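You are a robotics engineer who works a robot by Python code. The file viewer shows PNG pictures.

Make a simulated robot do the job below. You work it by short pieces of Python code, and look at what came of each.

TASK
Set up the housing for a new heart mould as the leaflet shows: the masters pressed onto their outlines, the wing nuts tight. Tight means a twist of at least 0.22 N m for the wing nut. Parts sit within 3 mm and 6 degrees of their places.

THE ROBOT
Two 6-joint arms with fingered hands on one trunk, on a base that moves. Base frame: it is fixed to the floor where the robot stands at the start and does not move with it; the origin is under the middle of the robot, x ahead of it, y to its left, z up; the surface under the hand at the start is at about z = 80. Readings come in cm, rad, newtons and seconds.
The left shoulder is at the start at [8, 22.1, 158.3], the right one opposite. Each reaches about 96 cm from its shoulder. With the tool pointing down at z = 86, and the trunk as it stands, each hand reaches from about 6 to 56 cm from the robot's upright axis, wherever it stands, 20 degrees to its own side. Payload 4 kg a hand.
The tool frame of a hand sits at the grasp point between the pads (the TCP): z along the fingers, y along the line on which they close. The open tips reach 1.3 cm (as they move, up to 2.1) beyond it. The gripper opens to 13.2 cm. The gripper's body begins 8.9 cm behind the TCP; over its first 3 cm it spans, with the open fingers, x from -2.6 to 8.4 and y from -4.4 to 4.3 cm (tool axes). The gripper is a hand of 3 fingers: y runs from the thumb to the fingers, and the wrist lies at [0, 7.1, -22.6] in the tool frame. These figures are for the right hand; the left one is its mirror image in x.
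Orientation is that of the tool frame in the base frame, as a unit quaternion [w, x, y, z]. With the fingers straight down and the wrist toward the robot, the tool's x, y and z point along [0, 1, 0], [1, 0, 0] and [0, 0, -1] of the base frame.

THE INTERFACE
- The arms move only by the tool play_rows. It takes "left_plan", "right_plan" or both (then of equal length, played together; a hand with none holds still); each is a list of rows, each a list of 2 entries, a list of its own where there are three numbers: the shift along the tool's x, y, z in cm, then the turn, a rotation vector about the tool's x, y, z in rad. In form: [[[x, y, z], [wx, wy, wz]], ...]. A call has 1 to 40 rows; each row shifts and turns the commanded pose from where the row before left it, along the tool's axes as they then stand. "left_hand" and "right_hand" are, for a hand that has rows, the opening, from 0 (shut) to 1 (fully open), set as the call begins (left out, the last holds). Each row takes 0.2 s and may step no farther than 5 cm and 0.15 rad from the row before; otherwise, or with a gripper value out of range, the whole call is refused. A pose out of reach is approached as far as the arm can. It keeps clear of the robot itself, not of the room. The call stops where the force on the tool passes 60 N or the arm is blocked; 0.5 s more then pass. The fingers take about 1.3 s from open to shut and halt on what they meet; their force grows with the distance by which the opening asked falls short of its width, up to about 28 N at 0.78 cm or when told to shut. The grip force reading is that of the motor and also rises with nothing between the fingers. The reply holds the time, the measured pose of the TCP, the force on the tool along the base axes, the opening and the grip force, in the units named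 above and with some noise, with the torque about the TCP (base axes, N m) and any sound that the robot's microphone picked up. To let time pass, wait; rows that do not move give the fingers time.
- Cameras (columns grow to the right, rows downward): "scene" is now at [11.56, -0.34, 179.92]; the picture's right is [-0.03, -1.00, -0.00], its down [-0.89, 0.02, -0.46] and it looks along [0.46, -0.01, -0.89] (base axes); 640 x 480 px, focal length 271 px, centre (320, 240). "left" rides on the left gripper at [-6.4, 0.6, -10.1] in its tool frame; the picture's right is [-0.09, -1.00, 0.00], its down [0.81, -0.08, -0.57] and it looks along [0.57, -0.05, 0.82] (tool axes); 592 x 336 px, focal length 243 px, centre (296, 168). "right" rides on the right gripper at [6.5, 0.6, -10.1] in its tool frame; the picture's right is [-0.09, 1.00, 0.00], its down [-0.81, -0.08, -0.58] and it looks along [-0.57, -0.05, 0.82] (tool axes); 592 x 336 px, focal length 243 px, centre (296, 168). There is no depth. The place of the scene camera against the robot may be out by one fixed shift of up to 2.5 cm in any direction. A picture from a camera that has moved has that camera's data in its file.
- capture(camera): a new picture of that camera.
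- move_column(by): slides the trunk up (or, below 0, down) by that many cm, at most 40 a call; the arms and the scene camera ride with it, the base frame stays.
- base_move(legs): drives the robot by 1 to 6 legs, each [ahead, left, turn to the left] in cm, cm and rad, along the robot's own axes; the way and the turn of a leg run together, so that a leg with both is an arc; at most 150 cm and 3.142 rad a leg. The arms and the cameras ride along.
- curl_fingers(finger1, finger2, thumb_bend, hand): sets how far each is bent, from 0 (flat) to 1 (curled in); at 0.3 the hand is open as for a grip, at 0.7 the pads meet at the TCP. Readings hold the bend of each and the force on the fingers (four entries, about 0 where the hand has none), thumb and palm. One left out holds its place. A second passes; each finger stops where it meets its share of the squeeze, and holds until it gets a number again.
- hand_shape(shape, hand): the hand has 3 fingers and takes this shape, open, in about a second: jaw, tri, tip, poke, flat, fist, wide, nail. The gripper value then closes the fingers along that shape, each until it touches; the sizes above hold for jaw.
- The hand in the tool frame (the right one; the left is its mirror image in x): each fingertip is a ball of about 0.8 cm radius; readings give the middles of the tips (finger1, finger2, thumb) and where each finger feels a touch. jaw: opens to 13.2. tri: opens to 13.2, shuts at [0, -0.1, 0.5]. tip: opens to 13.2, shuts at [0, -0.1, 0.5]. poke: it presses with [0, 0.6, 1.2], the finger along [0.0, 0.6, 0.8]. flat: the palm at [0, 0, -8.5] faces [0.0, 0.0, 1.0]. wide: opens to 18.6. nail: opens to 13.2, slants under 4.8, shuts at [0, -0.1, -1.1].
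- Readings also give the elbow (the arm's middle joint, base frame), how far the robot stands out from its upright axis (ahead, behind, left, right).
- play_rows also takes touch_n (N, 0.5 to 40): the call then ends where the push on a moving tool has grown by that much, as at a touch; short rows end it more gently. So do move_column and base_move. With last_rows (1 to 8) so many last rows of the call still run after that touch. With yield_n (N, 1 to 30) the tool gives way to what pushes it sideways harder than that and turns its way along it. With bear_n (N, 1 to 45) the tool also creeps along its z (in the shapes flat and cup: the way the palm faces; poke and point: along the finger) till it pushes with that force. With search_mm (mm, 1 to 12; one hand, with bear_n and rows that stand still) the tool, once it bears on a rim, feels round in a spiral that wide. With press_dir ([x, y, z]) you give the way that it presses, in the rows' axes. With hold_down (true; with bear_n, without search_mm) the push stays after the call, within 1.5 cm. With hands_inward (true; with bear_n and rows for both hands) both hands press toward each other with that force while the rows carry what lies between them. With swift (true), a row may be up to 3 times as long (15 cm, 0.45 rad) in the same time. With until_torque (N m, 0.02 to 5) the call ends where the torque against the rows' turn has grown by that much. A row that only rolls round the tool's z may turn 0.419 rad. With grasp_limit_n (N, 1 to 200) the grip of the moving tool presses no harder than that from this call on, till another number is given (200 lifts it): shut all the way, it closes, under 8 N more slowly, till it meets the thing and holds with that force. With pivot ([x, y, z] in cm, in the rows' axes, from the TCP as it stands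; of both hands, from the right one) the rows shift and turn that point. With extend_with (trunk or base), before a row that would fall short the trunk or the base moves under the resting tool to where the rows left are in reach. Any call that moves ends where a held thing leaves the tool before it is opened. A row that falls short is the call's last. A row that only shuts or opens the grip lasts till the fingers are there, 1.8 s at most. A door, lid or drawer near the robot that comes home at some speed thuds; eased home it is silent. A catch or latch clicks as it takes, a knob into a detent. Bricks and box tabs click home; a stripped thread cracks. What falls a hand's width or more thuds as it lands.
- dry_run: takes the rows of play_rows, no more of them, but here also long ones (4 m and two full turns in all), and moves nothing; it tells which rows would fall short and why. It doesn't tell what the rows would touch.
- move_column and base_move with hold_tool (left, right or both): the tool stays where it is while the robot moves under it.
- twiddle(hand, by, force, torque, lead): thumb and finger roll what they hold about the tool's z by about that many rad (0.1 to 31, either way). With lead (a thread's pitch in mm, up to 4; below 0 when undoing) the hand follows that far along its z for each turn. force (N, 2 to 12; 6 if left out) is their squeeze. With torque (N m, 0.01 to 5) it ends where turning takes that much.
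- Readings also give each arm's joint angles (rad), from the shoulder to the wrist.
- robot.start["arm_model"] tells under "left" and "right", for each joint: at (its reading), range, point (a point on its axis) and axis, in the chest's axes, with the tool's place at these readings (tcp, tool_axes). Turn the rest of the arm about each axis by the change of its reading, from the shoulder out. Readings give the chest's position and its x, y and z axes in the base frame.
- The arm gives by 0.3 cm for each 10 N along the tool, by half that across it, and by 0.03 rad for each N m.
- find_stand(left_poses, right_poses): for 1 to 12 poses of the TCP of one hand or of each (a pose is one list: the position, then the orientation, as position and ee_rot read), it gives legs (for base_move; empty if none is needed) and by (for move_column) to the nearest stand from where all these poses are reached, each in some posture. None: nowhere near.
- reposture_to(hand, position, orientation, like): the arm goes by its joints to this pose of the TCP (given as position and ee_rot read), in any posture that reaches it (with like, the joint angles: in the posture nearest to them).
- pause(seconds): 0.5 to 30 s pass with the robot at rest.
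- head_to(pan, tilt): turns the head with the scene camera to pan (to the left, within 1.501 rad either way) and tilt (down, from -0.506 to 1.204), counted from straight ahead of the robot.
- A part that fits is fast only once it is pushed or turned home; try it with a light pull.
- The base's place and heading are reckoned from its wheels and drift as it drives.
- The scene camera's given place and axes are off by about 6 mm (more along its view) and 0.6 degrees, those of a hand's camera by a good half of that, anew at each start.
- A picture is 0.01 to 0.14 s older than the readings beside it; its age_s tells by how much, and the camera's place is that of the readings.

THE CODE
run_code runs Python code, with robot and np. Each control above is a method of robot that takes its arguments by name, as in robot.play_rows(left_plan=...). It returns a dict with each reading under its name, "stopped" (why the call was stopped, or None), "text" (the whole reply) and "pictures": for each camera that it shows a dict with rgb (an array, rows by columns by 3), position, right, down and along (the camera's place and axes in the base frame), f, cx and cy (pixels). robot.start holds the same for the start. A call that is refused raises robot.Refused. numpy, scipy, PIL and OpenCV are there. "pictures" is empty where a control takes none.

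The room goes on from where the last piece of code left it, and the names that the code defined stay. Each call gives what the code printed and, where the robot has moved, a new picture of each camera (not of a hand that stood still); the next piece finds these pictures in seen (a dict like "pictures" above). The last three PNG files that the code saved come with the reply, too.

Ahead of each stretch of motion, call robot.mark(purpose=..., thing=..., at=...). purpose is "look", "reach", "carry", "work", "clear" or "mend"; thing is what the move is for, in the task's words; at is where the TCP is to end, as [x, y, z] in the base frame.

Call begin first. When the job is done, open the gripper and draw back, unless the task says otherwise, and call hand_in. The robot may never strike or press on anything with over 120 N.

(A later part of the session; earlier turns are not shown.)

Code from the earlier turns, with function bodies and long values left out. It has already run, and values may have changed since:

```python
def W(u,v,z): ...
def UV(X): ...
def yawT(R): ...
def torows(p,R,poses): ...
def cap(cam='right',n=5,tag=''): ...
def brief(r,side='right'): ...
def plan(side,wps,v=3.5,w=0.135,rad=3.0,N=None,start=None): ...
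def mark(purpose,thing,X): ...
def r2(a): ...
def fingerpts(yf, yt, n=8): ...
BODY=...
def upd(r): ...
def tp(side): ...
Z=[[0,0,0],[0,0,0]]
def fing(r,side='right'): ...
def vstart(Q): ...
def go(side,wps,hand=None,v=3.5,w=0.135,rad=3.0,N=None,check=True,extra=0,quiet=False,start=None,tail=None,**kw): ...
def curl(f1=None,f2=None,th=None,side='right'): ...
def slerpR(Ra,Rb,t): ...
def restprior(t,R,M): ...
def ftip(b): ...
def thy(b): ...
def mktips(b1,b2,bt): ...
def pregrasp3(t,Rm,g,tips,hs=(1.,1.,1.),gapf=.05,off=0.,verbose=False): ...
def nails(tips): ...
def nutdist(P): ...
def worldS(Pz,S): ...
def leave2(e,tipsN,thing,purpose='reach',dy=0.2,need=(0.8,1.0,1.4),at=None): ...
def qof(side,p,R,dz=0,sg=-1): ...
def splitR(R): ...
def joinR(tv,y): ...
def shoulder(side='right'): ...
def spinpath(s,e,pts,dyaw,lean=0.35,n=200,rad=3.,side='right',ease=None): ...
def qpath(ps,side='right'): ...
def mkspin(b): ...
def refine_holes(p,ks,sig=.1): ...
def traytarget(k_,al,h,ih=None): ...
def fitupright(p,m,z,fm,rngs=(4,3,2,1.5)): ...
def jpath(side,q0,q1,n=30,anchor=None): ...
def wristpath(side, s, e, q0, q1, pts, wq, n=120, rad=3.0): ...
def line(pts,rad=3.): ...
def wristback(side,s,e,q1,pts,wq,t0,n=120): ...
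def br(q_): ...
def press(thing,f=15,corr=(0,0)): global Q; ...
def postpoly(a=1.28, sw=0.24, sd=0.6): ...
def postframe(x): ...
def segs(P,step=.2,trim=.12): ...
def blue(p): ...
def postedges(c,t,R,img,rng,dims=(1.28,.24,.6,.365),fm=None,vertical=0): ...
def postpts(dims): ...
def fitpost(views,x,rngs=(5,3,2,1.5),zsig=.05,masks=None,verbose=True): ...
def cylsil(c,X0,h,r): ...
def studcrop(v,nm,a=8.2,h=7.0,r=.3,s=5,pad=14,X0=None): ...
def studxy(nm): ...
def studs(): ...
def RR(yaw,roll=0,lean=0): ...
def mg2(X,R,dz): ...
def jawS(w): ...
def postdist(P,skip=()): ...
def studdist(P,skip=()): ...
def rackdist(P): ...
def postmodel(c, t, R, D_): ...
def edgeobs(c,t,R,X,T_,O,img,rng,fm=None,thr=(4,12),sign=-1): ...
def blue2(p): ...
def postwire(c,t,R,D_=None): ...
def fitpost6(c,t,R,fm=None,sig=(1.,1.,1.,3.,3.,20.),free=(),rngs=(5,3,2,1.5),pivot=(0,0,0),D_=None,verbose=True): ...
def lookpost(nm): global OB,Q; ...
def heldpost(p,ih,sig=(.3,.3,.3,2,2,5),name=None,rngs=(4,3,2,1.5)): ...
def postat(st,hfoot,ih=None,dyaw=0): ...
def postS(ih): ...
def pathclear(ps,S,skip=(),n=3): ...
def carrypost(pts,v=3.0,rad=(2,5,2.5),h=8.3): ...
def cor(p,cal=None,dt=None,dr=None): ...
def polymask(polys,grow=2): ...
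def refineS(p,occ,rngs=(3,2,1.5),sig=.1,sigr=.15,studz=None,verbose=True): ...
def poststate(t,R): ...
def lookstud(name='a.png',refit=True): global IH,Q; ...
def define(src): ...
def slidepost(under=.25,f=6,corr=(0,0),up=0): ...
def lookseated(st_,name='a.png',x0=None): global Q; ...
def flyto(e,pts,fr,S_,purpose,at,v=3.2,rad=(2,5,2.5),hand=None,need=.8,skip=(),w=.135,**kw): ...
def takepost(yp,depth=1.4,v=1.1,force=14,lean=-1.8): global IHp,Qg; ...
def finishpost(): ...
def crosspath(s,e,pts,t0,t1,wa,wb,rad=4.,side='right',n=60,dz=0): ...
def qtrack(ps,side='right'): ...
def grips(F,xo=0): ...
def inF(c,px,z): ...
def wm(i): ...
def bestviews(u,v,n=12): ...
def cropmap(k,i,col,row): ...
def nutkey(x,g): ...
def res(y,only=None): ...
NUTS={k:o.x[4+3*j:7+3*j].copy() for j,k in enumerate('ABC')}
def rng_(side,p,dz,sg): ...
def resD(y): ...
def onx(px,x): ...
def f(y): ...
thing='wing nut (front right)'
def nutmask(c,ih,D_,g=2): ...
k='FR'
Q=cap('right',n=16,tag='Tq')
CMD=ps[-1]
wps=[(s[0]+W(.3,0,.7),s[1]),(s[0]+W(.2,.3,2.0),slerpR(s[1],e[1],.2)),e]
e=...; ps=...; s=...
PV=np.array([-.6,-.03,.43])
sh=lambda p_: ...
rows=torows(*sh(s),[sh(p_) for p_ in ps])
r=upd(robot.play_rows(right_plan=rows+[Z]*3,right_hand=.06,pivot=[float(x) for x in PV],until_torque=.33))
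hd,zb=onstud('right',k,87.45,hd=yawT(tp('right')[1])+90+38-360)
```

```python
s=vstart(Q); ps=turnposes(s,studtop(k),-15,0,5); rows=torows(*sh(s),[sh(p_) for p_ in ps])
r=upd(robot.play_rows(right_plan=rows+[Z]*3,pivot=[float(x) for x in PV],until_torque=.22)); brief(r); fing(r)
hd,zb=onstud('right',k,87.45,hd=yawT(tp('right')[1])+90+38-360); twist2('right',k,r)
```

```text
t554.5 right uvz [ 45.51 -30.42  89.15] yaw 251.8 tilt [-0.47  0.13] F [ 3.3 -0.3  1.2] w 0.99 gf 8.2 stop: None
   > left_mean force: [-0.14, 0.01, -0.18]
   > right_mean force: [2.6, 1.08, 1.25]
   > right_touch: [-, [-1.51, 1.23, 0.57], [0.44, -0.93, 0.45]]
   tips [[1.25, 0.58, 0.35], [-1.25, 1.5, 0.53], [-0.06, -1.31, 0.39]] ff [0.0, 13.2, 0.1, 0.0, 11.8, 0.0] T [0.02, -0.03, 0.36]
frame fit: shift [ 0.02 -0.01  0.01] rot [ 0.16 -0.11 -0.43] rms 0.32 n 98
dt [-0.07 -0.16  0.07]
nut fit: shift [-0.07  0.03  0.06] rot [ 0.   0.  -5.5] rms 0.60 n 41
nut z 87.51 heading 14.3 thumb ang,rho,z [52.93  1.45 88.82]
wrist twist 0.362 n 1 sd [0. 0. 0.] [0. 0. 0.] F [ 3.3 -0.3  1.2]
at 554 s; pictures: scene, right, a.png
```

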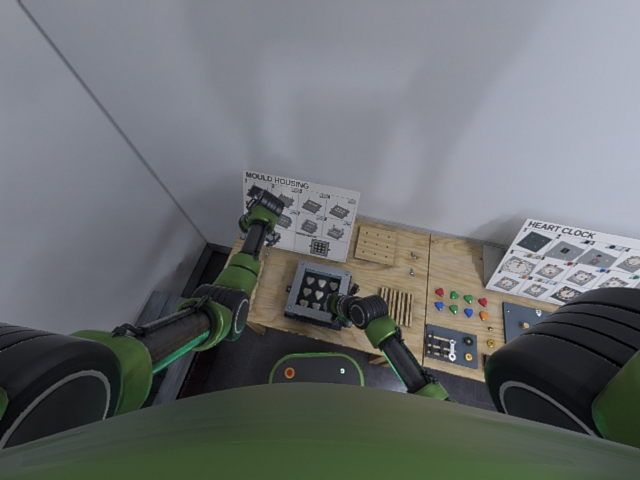

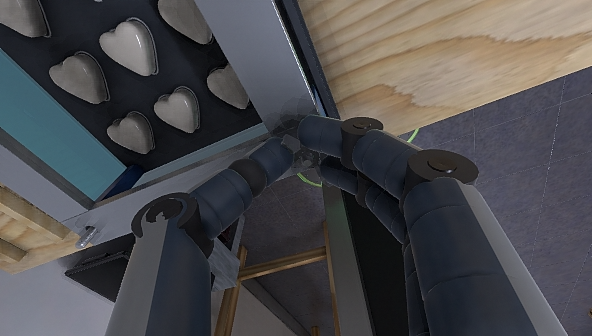

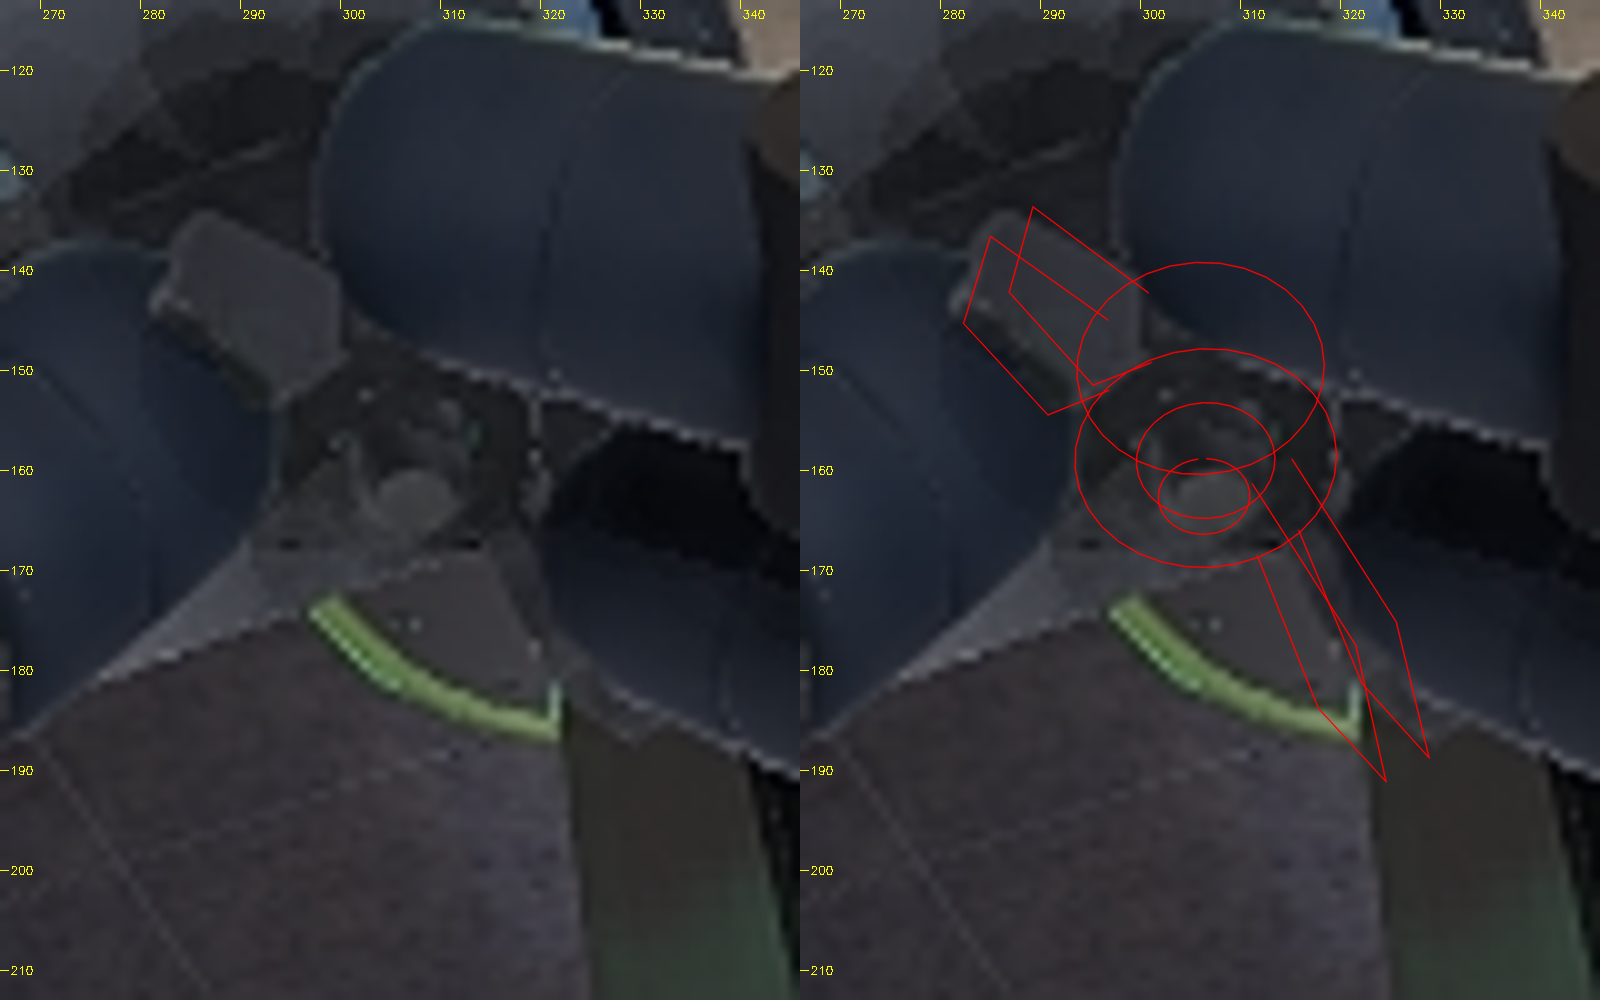

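```python
TIGHT={'FR':.36}
for nm,side in (('B','right'),('C','right'),('D','left')):
    u_,v_,h_=NUTS[nm]; print(nm,np.degrees(h_)%180,'h2 yaw',(np.degrees(h_)-90+36.5)%180+180,'h1 yaw',(np.degrees(h_)-90-36.5)%180+180)
    for dz in (0,-5,-10):
        print('   dz',dz,rng_(side,W(u_,v_,81.6),dz,-1),rng_(side,W(u_,v_,81.6),dz,1))
for k_,side in (('BR','right'),('FL','right'),('BL','right'),('BL','left'),('FL','left'),('BR','left')):
    print(k_,side,[rng_(side,studtop(k_)+[0,0,.5],dz,-1) for dz in (0,-5)])
```

```text
B 20.35111586706492 h2 yaw 326.8511158670649 h1 yaw 253.8511158670649
   dz 0 [(180, 525)] [(35, 155), (190, 315)]
   dz -5 [(185, 525)] [(30, 150), (195, 315)]
   dz -10 [(45, 165), (185, 300)] [(45, 150), (200, 300)]
C 63.8977261179692 h2 yaw 190.3977261179692 h1 yaw 297.3977261179692
   dz 0 [(90, 165), (180, 260)] [(90, 160), (190, 260)]
   dz -5 [(40, 165), (185, 310)] [(40, 155), (195, 310)]
   dz -10 [(185, 525)] [(30, 150), (200, 315)]
D 14.613688952647786 h2 yaw 321.1136889526478 h1 yaw 248.1136889526478
   dz 0 [(100, 185), (200, 285)] [(100, 175), (210, 285)]
   dz -5 [(40, 185), (200, 345)] [(50, 170), (215, 335)]
   dz -10 [(40, 180), (200, 345)] [(50, 165), (215, 335)]
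BR right [[(80, 200), (220, 345)], [(100, 200), (220, 325)]]
FL right [[(115, 235), (255, 380)], [(135, 235), (255, 360)]]
BL right [[(240, 580)], [(100, 220), (240, 355)]]
BL left [[(20, 160), (180, 325)], [(50, 160), (185, 295)]]
FL left [[(40, 160), (175, 290)], [(60, 155), (175, 275)]]
BR left [[(165, 505)], [(15, 145), (165, 290)]]
at 554 s; pictures: none, as the robot has not moved
```

```python
define('''
def nutframe(nm): u_,v_,h_=NUTS[nm]; return frame_of(u_,v_,80,h_)
def mirS(S): return S*[-1,1,1,1]
''')
pB,RB,yB=pinchpose('right',nutframe('B'),327,+1); pD,RD,yD=pinchpose('left',nutframe('D'),248,-1); print(UV(pB),yB,UV(pD),yD)
sR=tp('right'); eR=(pB+[0,0,2.9],RB)
wR=[(sR[0]+[0,0,2.4],slerpR(sR[1],RB,.12)),(sR[0]+W(3,-4,5.0),slerpR(sR[1],RB,.3)),(eR[0]+W(-4,3.5,6.5),slerpR(sR[1],RB,.85)),eR]
_,psR,rowsR=plan('right',wR,v=3.2,w=.135,rad=[1,4,3.5],start=sR); print(len(rowsR),qtrack(psR)[:,7].round(2),qtrack(psR)[-1].round(2))
print(pathclear(psR[2:],jawS(4.2)),houseclear([sR]+psR,jawS(4.2)))
sL=tp('left'); eL=(pD+[0,0,2.9],RD)
_,psL,rowsL=plan('left',[eL],v=1.2,w=.08,start=sL); print(len(rowsL),qtrack(psL,'left')[:,7].round(2))
print(pathclear([sL]+psL+[(pD,RD)],mirS(jawS(4.2))),houseclear([sL]+psL,mirS(jawS(4.2))))
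rowsL=[Z]*(len(rowsR)-len(rowsL))+rowsL
print(robot.dry_run(right_plan=rowsR,left_plan=rowsL)['text'])
print(robot.dry_run(right_plan=rowsR+[[list(RB.T@[0,0,-2.9]),[0,0,0]]],left_plan=rowsL+[[list(RD.T@[0,0,-2.9]),[0,0,0]]])['text'])
```

```text
[ 70.29325902 -54.55532361  81.53358294] 326.8511158670649 [64.90945439  3.07485288 81.53358294] 248.1136889526478
15 [0.67 0.62 0.59 0.6  0.47 0.36 0.26 0.18 0.11 0.06 0.04 0.06 0.12 0.18
 0.21] [ 0.45  0.29  0.    0.95  0.24 -1.8   0.41  0.21]
[ 4.3  5.9 17.5  5.1] [0.9, 2.2, 3.8, 4.9, 5.3, 5.9, 7.0, 8.6, 10.4, 12.2, 14.0, 15.6, 16.7, 17.7, 18.6]
10 [0.49 0.55 0.61 0.68 0.74 0.81 0.87 0.89 0.86 0.85]
[11.5  9.   2.1 41.7] [11.1, 10.9, 10.7, 10.6, 10.6, 10.6, 10.4, 10.3, 10.3, 10.2]
every row is in reach
left fingertips at the last pose, as now bent (base frame): [[60.6, 16.9, 84.3], [63.0, 16.6, 84.3], [62.4, 21.9, 83.9]]
right fingertips at the last pose, as now bent (base frame): [[82.6, -34.6, 84.2], [82.7, -37.2, 84.1], [80.4, -35.1, 83.9]]
every row is in reach
left fingertips at the last pose, as now bent (base frame): [[60.6, 16.9, 81.4], [63.0, 16.6, 81.4], [62.4, 21.9, 81.0]]
right fingertips at the last pose, as now bent (base frame): [[82.6, -34.6, 81.3], [82.7, -37.2, 81.2], [80.4, -35.1, 81.0]]
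at 554 s; pictures: scene
```

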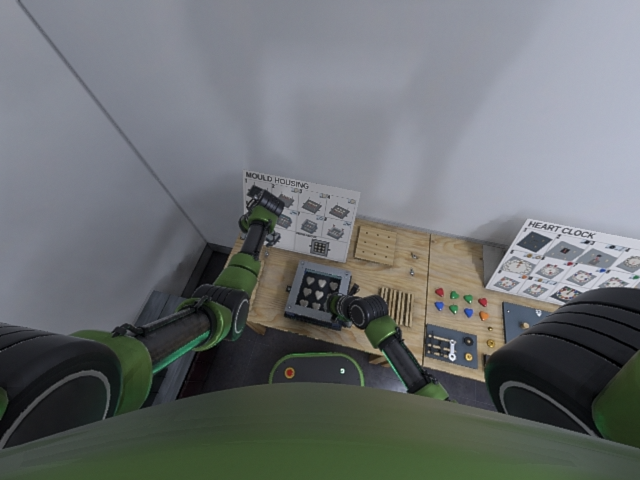

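```python
mark('clear',thing,sR[0]+[0,0,2.4])
r=upd(robot.play_rows(right_plan=torows(*sR,[(sR[0]+[0,0,h_],slerpR(sR[1],RB,t_)) for h_,t_ in ((.1,.04),(1.1,.09),(2.4,.14))]),right_hand=.32)); brief(r)
sR=tp('right')
wR=[(sR[0]+W(3,-4,1.8),slerpR(sR[1],RB,.15)),(eR[0]+W(-4,3.5,4.5),slerpR(sR[1],RB,.75)),eR]
_,psR,rowsR=plan('right',wR,v=3.2,w=.135,rad=[3,3.5],start=sR); print(len(rowsR),qtrack(psR)[:,7].round(2)); cl=pathclear(psR,jawS(4.2)); print(cl); assert cl.min()>2
_,psL,rowsL=plan('left',[eL],N=len(rowsR),start=tp('left'))
thing='wing nut (back left)'; mark('reach',thing,pD)
r=upd(robot.play_rows(right_plan=rowsR,left_plan=rowsL,left_hand=.32)); brief(r,'right'); brief(r,'left'); fing(r,'left')
QR=cap('right',n=8,tag='NB1'); Q=cap('left',n=8,tag='ND1'); Q['dt']=W(-.1,0,.15); c=cor(Q)
OD=nutframe('D')
for _ in range(2): OD=fitnut(c,*OD,fm=ownmask('left',1),sig=(.3,.3,.02,.1,.1,5),rngs=(4,3,2,1.5))
nutpic(Q,c,OD,'a.png'); print(UV(OD[0]))
```

```text
t555.7 right uvz [ 45.52 -30.48  91.5 ] yaw 261.7 tilt [-0.09 -0.74] F [ 0.3  0.3 -0.7] w 4.08 gf 0.0 stop: None
13 [0.62 0.61 0.61 0.49 0.38 0.29 0.22 0.16 0.12 0.11 0.14 0.18 0.21]
[ 2.9  4.5 17.1  4.8]
t558.7 right uvz [ 70.3  -54.68  84.39] yaw 326.8 tilt [ 4.33 -2.96] F [-0.5  0.3  0.8] w 4.17 gf 0.1 stop: None
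t558.7 left uvz [64.91  3.05 84.4 ] yaw 248.1 tilt [-2.51 -4.91] F [ 0.2  0.1 -0.3] w 4.3 gf 0.1 stop: None
   tips [[-1.16, 2.88, 0.48], [1.22, 2.87, 0.56], [0.01, -2.97, 0.4]] ff [0.0, 0.0, 0.0, 0.1, 0.0, 0.0] T [0.03, -0.03, 0.01]
nut fit: shift [-0.04 -0.    0.01] rot [-0.  -0.   0.4] rms 0.45 n 84
nut fit: shift [-0.    0.    0.01] rot [-0. -0.  0.] rms 0.45 n 84
[64.09141009  2.50069873 80.01453056]
at 559 s; pictures: scene, right, left, a.png
```

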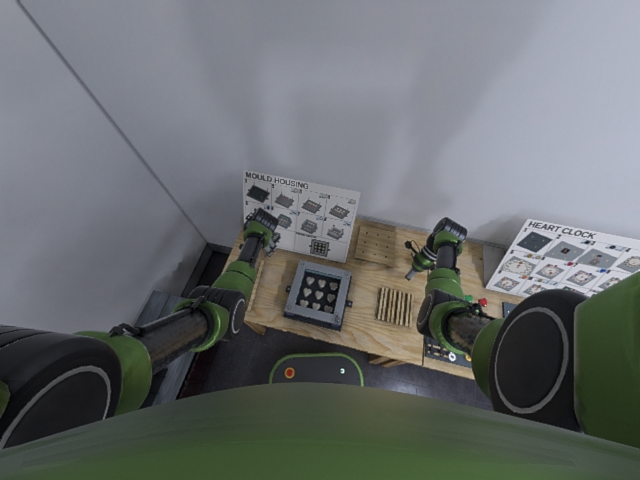

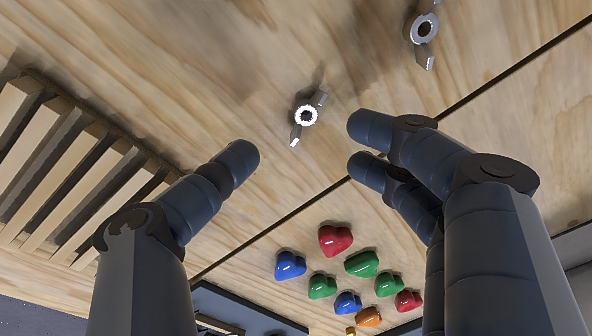

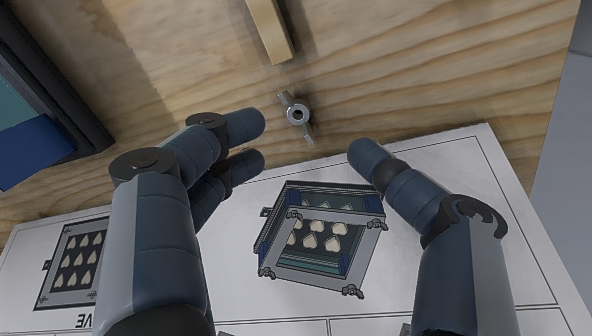

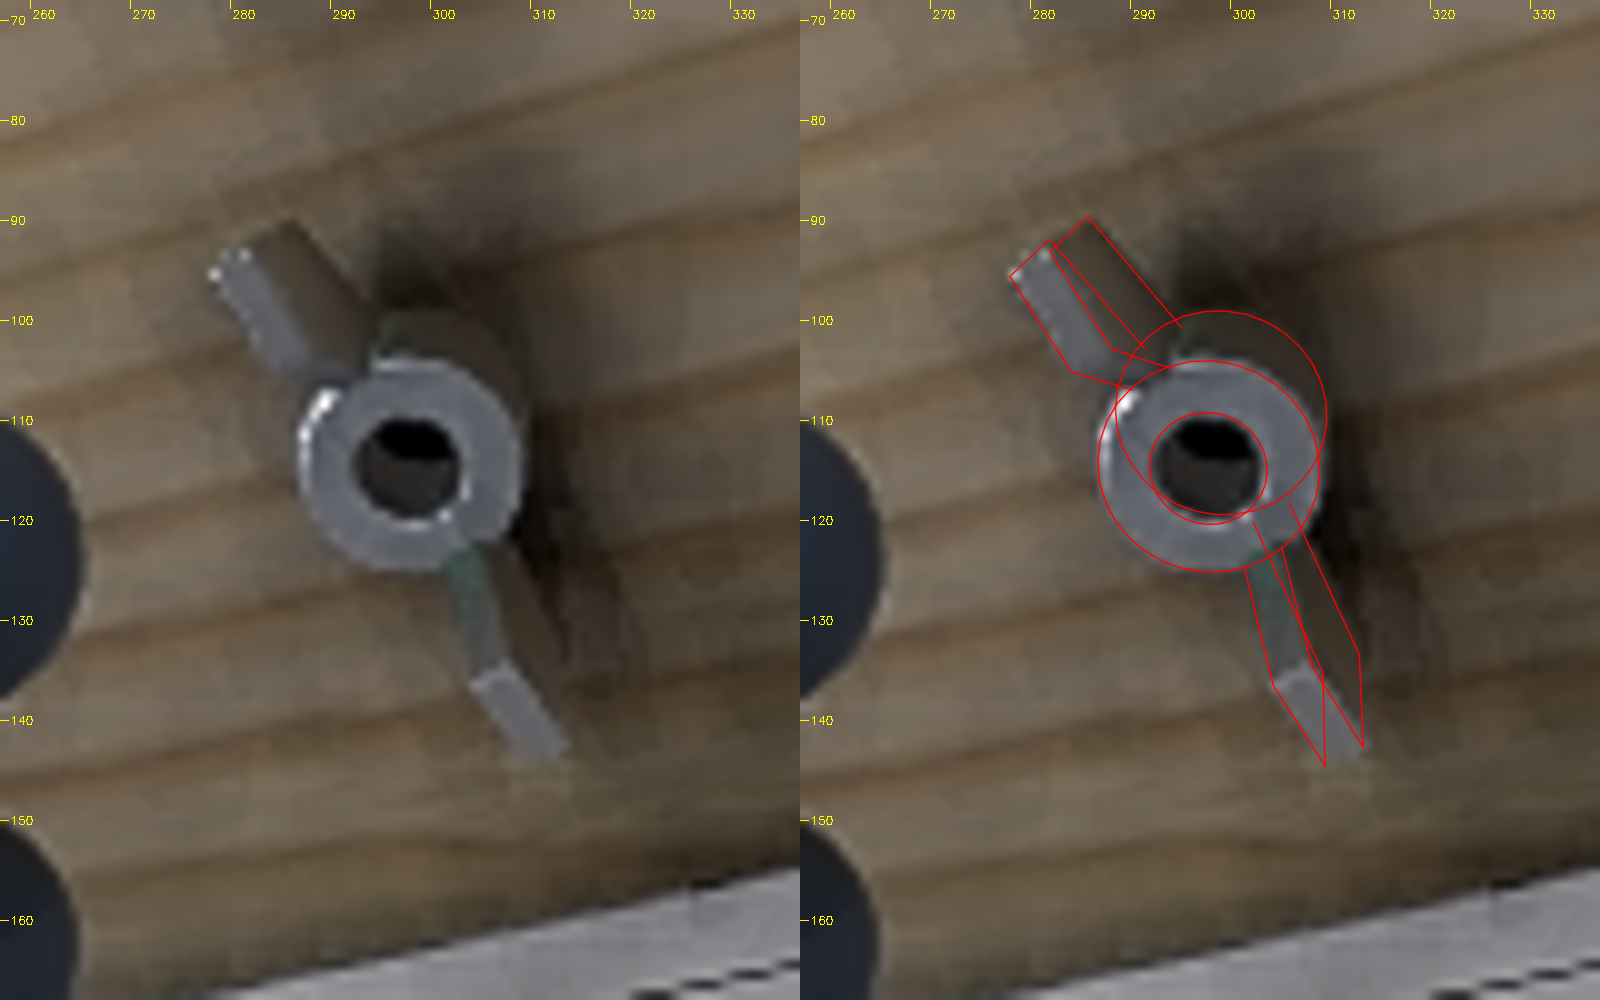

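```python
define('''
def downpinch(side,ON,yaw0,h):
    global Q
    dt=Q['dt']; r=curl(f2=.675,th=.675,side=side)
    Q=cap(side,n=8,tag='P%d'%len(VIEWS)); Q['dt']=dt; c=cor(Q); ON=fitnut(c,*ON,fm=ownmask(side,1),sig=(.3,.3,.02,.1,.1,5))
    p,R,y=pinchpose(side,ON,yaw0,h); s=vstart(Q); H=s[0][2]-p[2]
    ps=[(p+[0,0,h_],R) for h_ in list(np.linspace(H-.5,.7,4))+[.35,.12,0]]
    r=upd(robot.play_rows(**{side+'_plan':torows(*s,ps)},touch_n=2.5,grasp_limit_n=14)); brief(r,side); fing(r,side)
    ih=(R.T@(ON[0]-p),R.T@ON[1]); print('planned',ih[0].round(2)); ih=heldnut(side,ih,sig=(.3,.3,.1,.5,.5,3)); Q['dt']=dt; return r,ih
''')
r,ih1=downpinch('left',OD,248,-1)
```

```text
t559.7 left uvz [64.9   3.07 84.42] yaw 248.1 tilt [-2.45 -4.93] F [-0.2  0.9 -0.5] w 2.99 gf 0.0 stop: None
   > left_mean force: [0.14, -0.15, 0.04]
   > right_mean force: [0.29, 0.12, -0.1]
   tips [[-1.16, 2.88, 0.48], [1.2, 1.45, 0.46], [-0.06, -1.4, 0.39]] ff [0.0, 0.1, 0.1, 0.1, 0.0, 0.0] T [-0.02, -0.02, -0.03]
   bend [0.57, 0.66, 0.66]
nut fit: shift [0.   0.01 0.  ] rot [ 0.  -0.   0.2] rms 0.43 n 84
t562.2 left uvz [65.04  3.18 81.56] yaw 248.5 tilt [-1.68 -5.08] F [-1.5  0.3  4.2] w 2.95 gf 2.2 stop: stopped in row 7 (left hand): the force on the tool changed by as much as was asked; the commanded pose now lies on the row's line, as far along as the tool got
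   > left_touch: [-, -, [-0.16, -1.52, 1.49]]
   > stopped in row 7 (left hand): the force on the tool changed by as much as was asked; the commanded pose now lies on the row's line, as far along as the tool got
   tips [[-1.16, 2.88, 0.48], [1.16, 1.3, 0.44], [-0.01, -1.41, 0.45]] ff [0.0, 0.0, 0.1, 0.0, 3.8, 0.1] T [0.07, 0.0, 0.0]
planned [-0.51  0.66  1.6 ]
nut fit: shift [-0.15  0.08 -0.02] rot [-0.1 -0.2 -0.1] rms 0.45 n 84
   base in tool [-0.67  0.68  1.63] turn [ 5.3 -2.  36.4] tips in nut [[-1.62, -1.38, 1.36], [1.18, -1.49, 1.23], [1.84, 1.37, 0.97]]
at 562 s; pictures: scene, left, a.png
```

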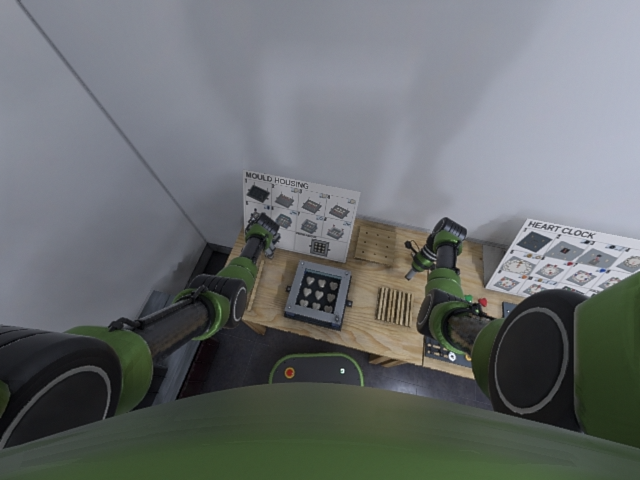

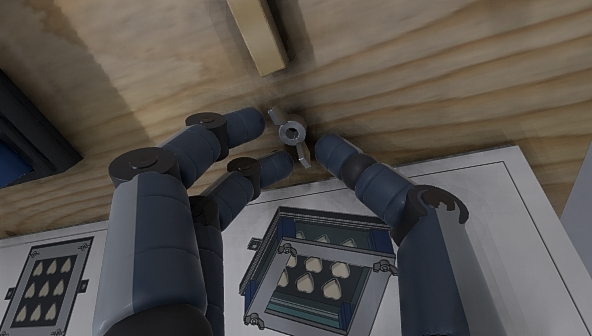

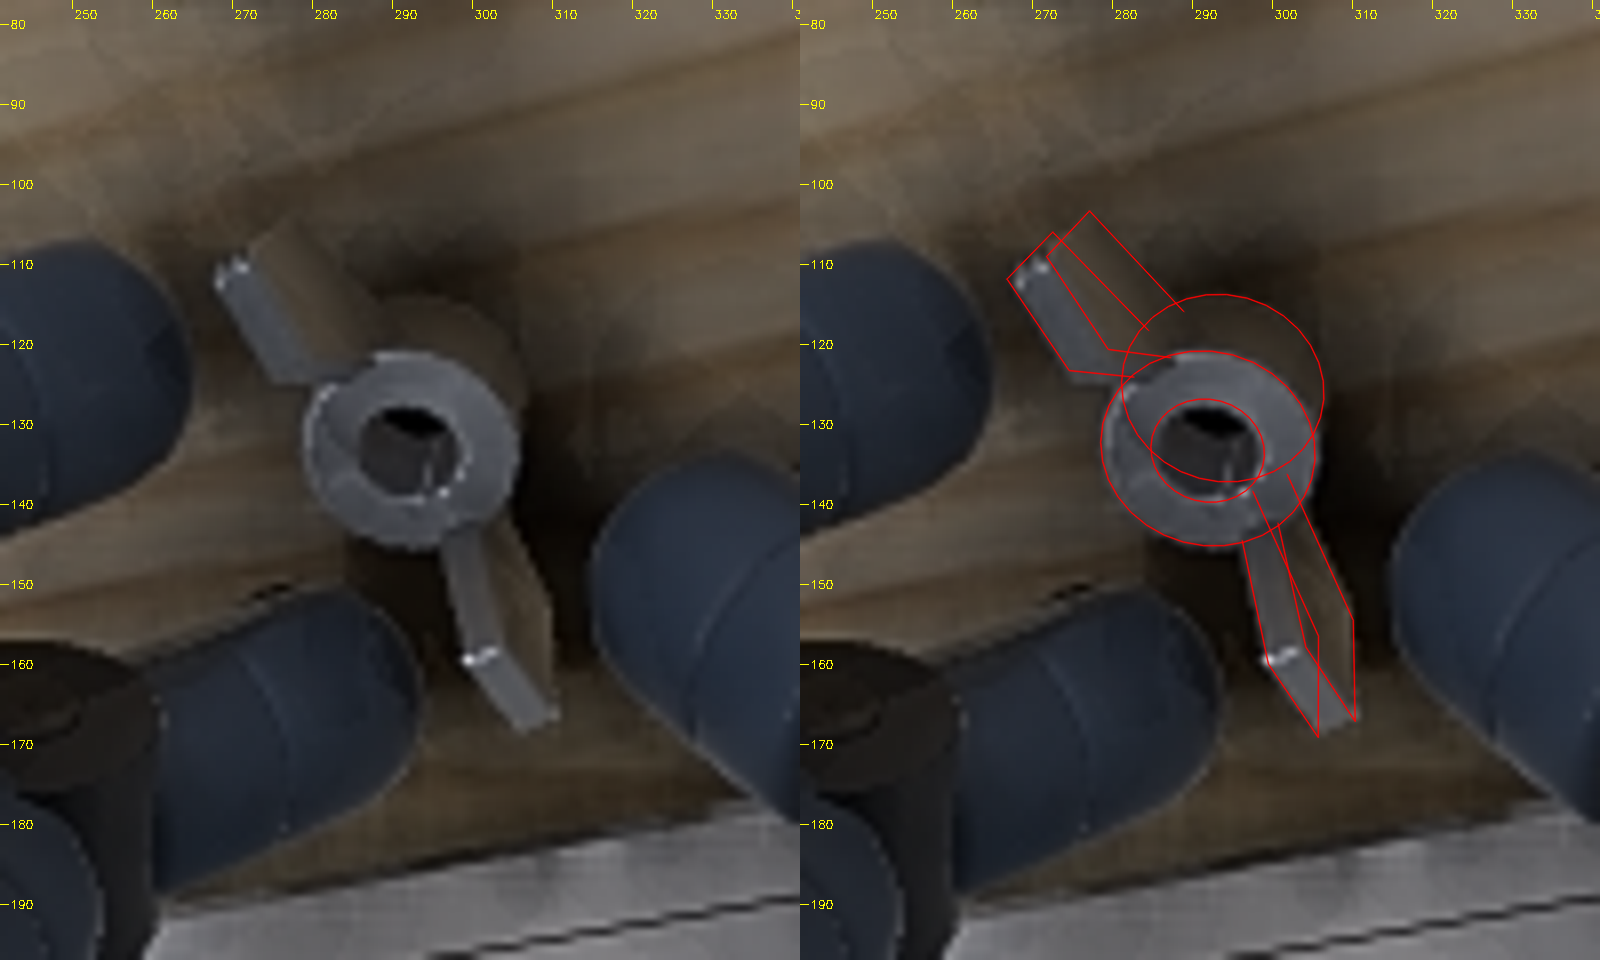

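```python
s=tp('left'); p1=s[0]+s[1]@np.array([-.14,0,0])+[0,0,.2]
r=upd(robot.play_rows(left_plan=torows(*s,[(p1,s[1])]))); brief(r,'left'); fing(r,'left')
dt=Q['dt']; ih1=heldnut('left',(ih1[0]+[.14,0,.1],ih1[1]),sig=(.3,.3,.1,.5,.5,3),name='b.png')
if abs(ih1[0][0]+.53)<.1 and r['left_finger forces'][4]<1:
    r=curl(f1=.607,f2=.732,th=.735,side='left')
    ih2=heldnut('left',ih1,sig=(.3,.3,.1,5,3,6)); print(ih2[1][:,2])
Q['dt']=dt
```

```text
t563.0 left uvz [64.81  2.99 81.69] yaw 248.6 tilt [-1.87 -5.23] F [0.2 0.9 0.5] w 3.05 gf 0.0 stop: None
   tips [[-1.16, 2.88, 0.48], [1.16, 1.3, 0.44], [0.02, -1.51, 0.43]] ff [0.0, 0.0, 0.0, 0.1, 0.0, 0.0] T [0.03, 0.01, 0.0]
nut fit: shift [0.1  0.14 0.01] rot [-0.2 -0.4  0.2] rms 0.45 n 84
   base in tool [-0.52  0.51  1.7 ] turn [ 5.2 -2.5 36.6] tips in nut [[-1.83, -1.43, 1.46], [0.97, -1.55, 1.31], [1.72, 1.38, 1.06]]
t564.2 left uvz [64.86  3.   81.68] yaw 248.5 tilt [-1.88 -5.21] F [-0.2 -0.6  0.4] w 1.7 gf 7.7 stop: None
   > left_mean force: [-0.06, 0.16, -0.03]
   > left_touch: [[-1.62, 2.02, 0.49], [0.89, 0.07, 0.32], [0.43, 0.0, 0.34]]
   > right_mean force: [0.13, 0.0, 0.04]
   tips [[-1.21, 2.48, 0.51], [1.2, 0.64, 0.24], [0.03, -0.53, 0.18]] ff [0.9, 7.2, 0.0, 0.0, 8.0, 0.0] T [0.05, -0.01, 0.02]
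   bend [0.6, 0.72, 0.73]
nut fit: shift [-0.03 -0.17  0.02] rot [-2.6 -4.9 -6.4] rms 0.48 n 63
   base in tool [-0.36  0.65  1.69] turn [ 4.4 -7.7 29.9] tips in nut [[-1.46, -1.11, 1.45], [1.56, -0.71, 1.26], [1.14, 0.89, 1.32]]
[-0.10912566  0.1066443  -0.98829074]
at 564 s; pictures: scene, left, b.png, a.png
```

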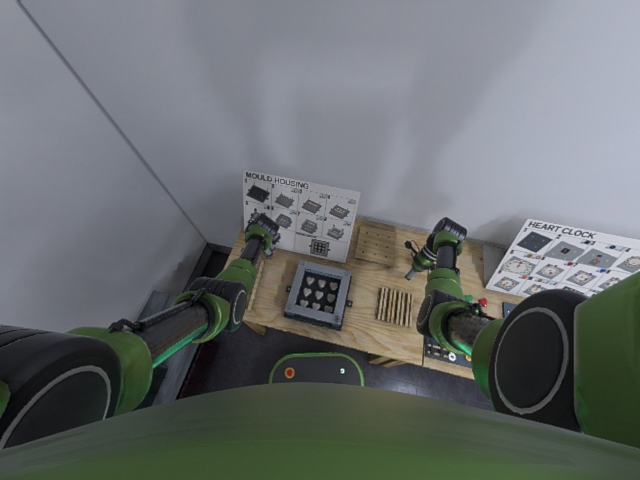

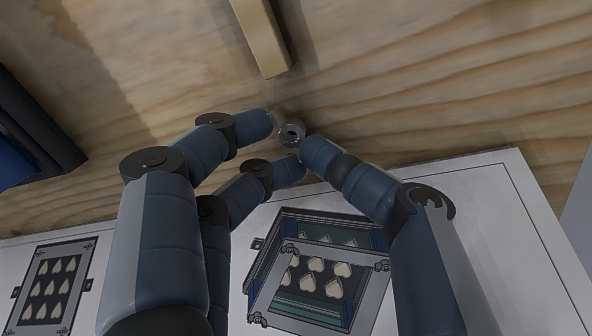

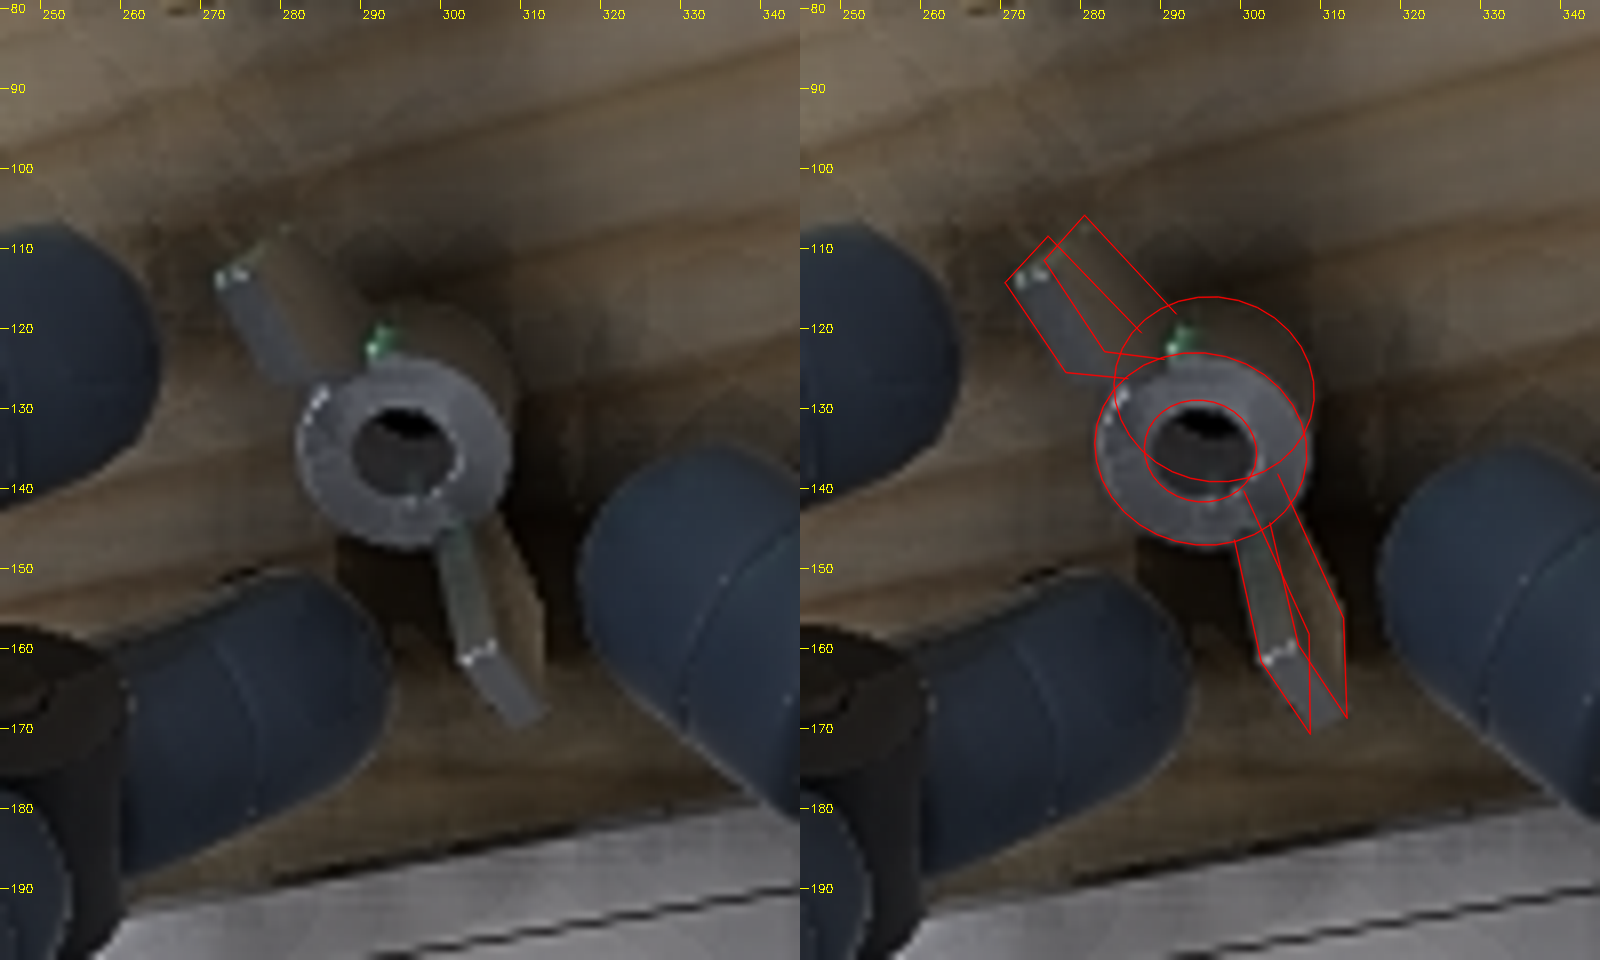

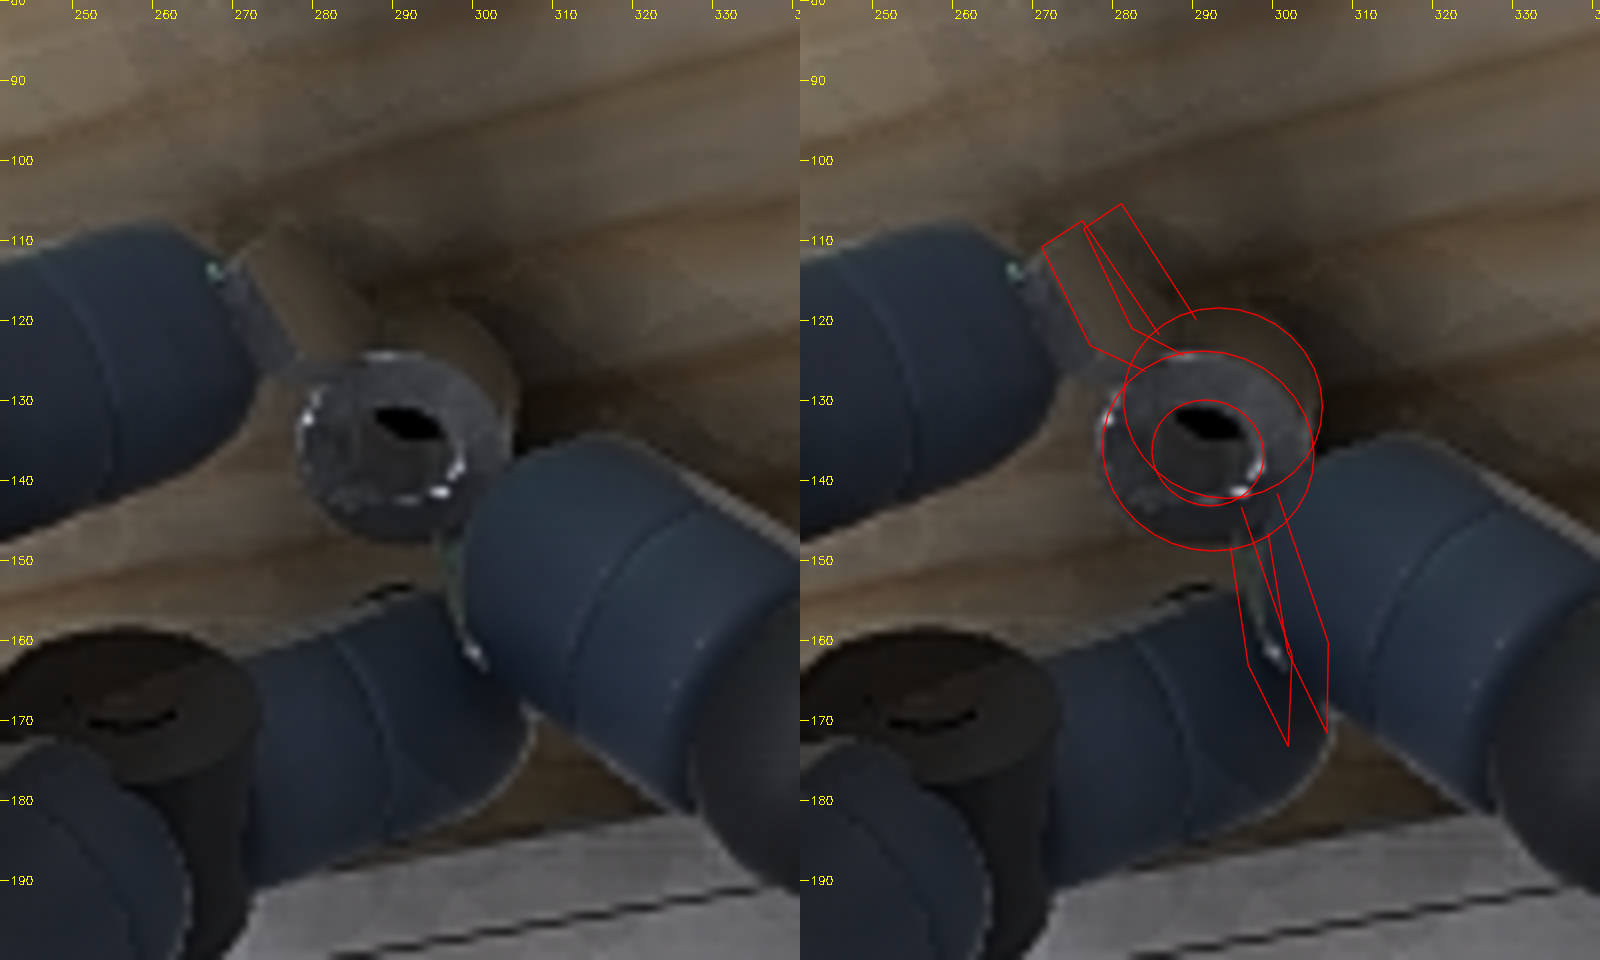

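```python
define('''
def ihnom(h,base,ax,al=37):
    ax=np.array(ax,float); ax/=np.linalg.norm(ax); x=np.array([np.cos(np.radians(al)),h*np.sin(np.radians(al)),0]); x-=ax*(x@ax); x/=np.linalg.norm(x); return np.array(base,float),np.c_[x,np.cross(ax,x),ax]
''')
ih2=ihnom(-1,(-.5,.62,1.62),(0,.17,-.98)); k='BL'; SL=mirS(np.vstack([fingerpts(2.5,.5,6),BODY]))
for y in (300,310,315,320,325):
    e=nuttool(studtop(k)+[0,0,1.7],y,ih2); print(y,round(qof('left',*e)[1],2),pathclear([e,e],SL))
e=nuttool(studtop(k)+[0,0,1.7],315,ih2); s=tp('left')
wps=[(s[0]+W(-.2,0,1.5),s[1]),(s[0]+W(-2.5,-2,9.5),slerpR(s[1],e[1],.4)),(e[0]+W(.3,3,1.0),slerpR(s[1],e[1],.92)),e]
s0,ps,rows=plan('left',wps,v=2.3,w=.135,rad=[.7,4,1.5],start=s); print(len(rows),houseclear([s]+ps,SL),pathclear([s]+ps,SL),qtrack(ps,'left')[:,7].round(2))
print(robot.dry_run(left_plan=rows)['text'])
```

```text
300 0.17 [ 2.   4.1 10.  28.8]
310 0.11 [ 2.   4.1  9.9 29. ]
315 0.08 [ 2.   4.1  9.9 29.1]
320 0.05 [ 2.   4.1  9.9 29.2]
325 0.03 [ 2.   4.1  9.9 29.2]
12 [10.0, 9.9, 9.8, 9.7, 9.1, 7.9, 6.3, 5.1, 4.6, 4.4, 3.7, 3.4] [ 2.   4.1  3.3 29.1] [0.77 0.91 0.78 0.65 0.52 0.4  0.31 0.22 0.14 0.09 0.08 0.08]
every row is in reach
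left fingertips at the last pose, as now bent (base frame): [[63.6, 0.7, 92.1], [63.2, 3.8, 91.9], [61.6, 3.3, 91.8]]
at 564 s; pictures: scene
```

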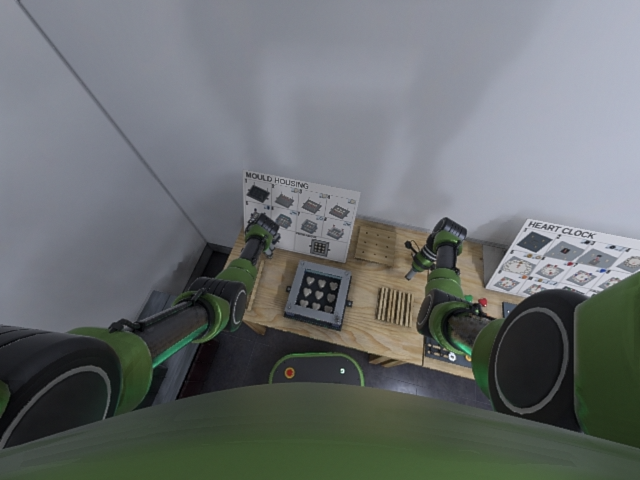

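```python
YP=228; e=nuttool(studtop(k)+[0,0,1.7],YP,ih2); s=tp('left')
wps=[(s[0]+W(-.2,0,1.5),s[1]),(s[0]+W(-2.5,-3,9.8),slerpR(s[1],e[1],.4)),(e[0]+W(.3,3,1.0),slerpR(s[1],e[1],.92)),e]
s0,ps,rows=plan('left',wps,v=2.3,w=.135,rad=[.7,4,1.5],start=s); cl=pathclear([s]+ps,SL); print(len(rows),houseclear([s]+ps,SL),cl,qtrack(ps,'left')[:,7].round(2)); assert cl.min()>1.8
mark('carry',thing,nuttool(studtop(k),YP,ih2)[0])
r=go('left',wps,v=2.3,w=.135,rad=[.7,4,1.5],start=s); fing(r,'left')
IH,o=nutnow('left',ih2,k,sig=(.15,.15,.06,4,4,4))
xs=fitstud(k,[(cor(Q),np.maximum(nutmask(intool(Q,'left'),IH,ND,1),ownmask('left',0)))],x0=UV(studtop(k)))
```

```text
12 [10.0, 9.7, 9.3, 9.0, 8.5, 7.4, 5.9, 4.9, 4.6, 4.3, 3.6, 3.4] [ 2.   4.1  3.3 28.4] [0.77 0.93 0.92 0.87 0.82 0.78 0.76 0.75 0.73 0.73 0.73 0.73]
t567.1 left uvz [ 62.08 -13.37  91.99] yaw 228.4 tilt [-6.14 -7.17] F [-0.1 -0.2  0.6] w 1.69 gf 8.6 stop: None
   > left_touch: [[-1.56, 2.04, 0.5], [0.77, 0.17, 0.32], [0.39, 0.1, 0.32]]
   tips [[-1.21, 2.48, 0.51], [1.2, 0.64, 0.24], [0.05, -0.36, 0.23]] ff [1.0, 7.3, 0.0, 0.1, 8.4, 0.0] T [0.01, -0.01, 0.03]
sil fit: base [-0.42  0.71  1.74] axis [ 0.015  0.096 -0.995] al -35.8 rms 0.27 n 72 {} sd [0.014 0.02  0.042 0.012 0.009 0.008]
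frame fit: shift [ 0.07 -0.14 -0.1 ] rot [-0.    0.04 -0.39] rms 0.34 n 109
dt [-0.17  0.13  0.25]
nut base - stud top [-0.05  0.06  1.79] tilt [3.1 2.5] heading -5.8
BL [-0.153  0.239] top 88.85 r 0.310 rms 0.15 34
at 567 s; pictures: scene, left, a.png
```

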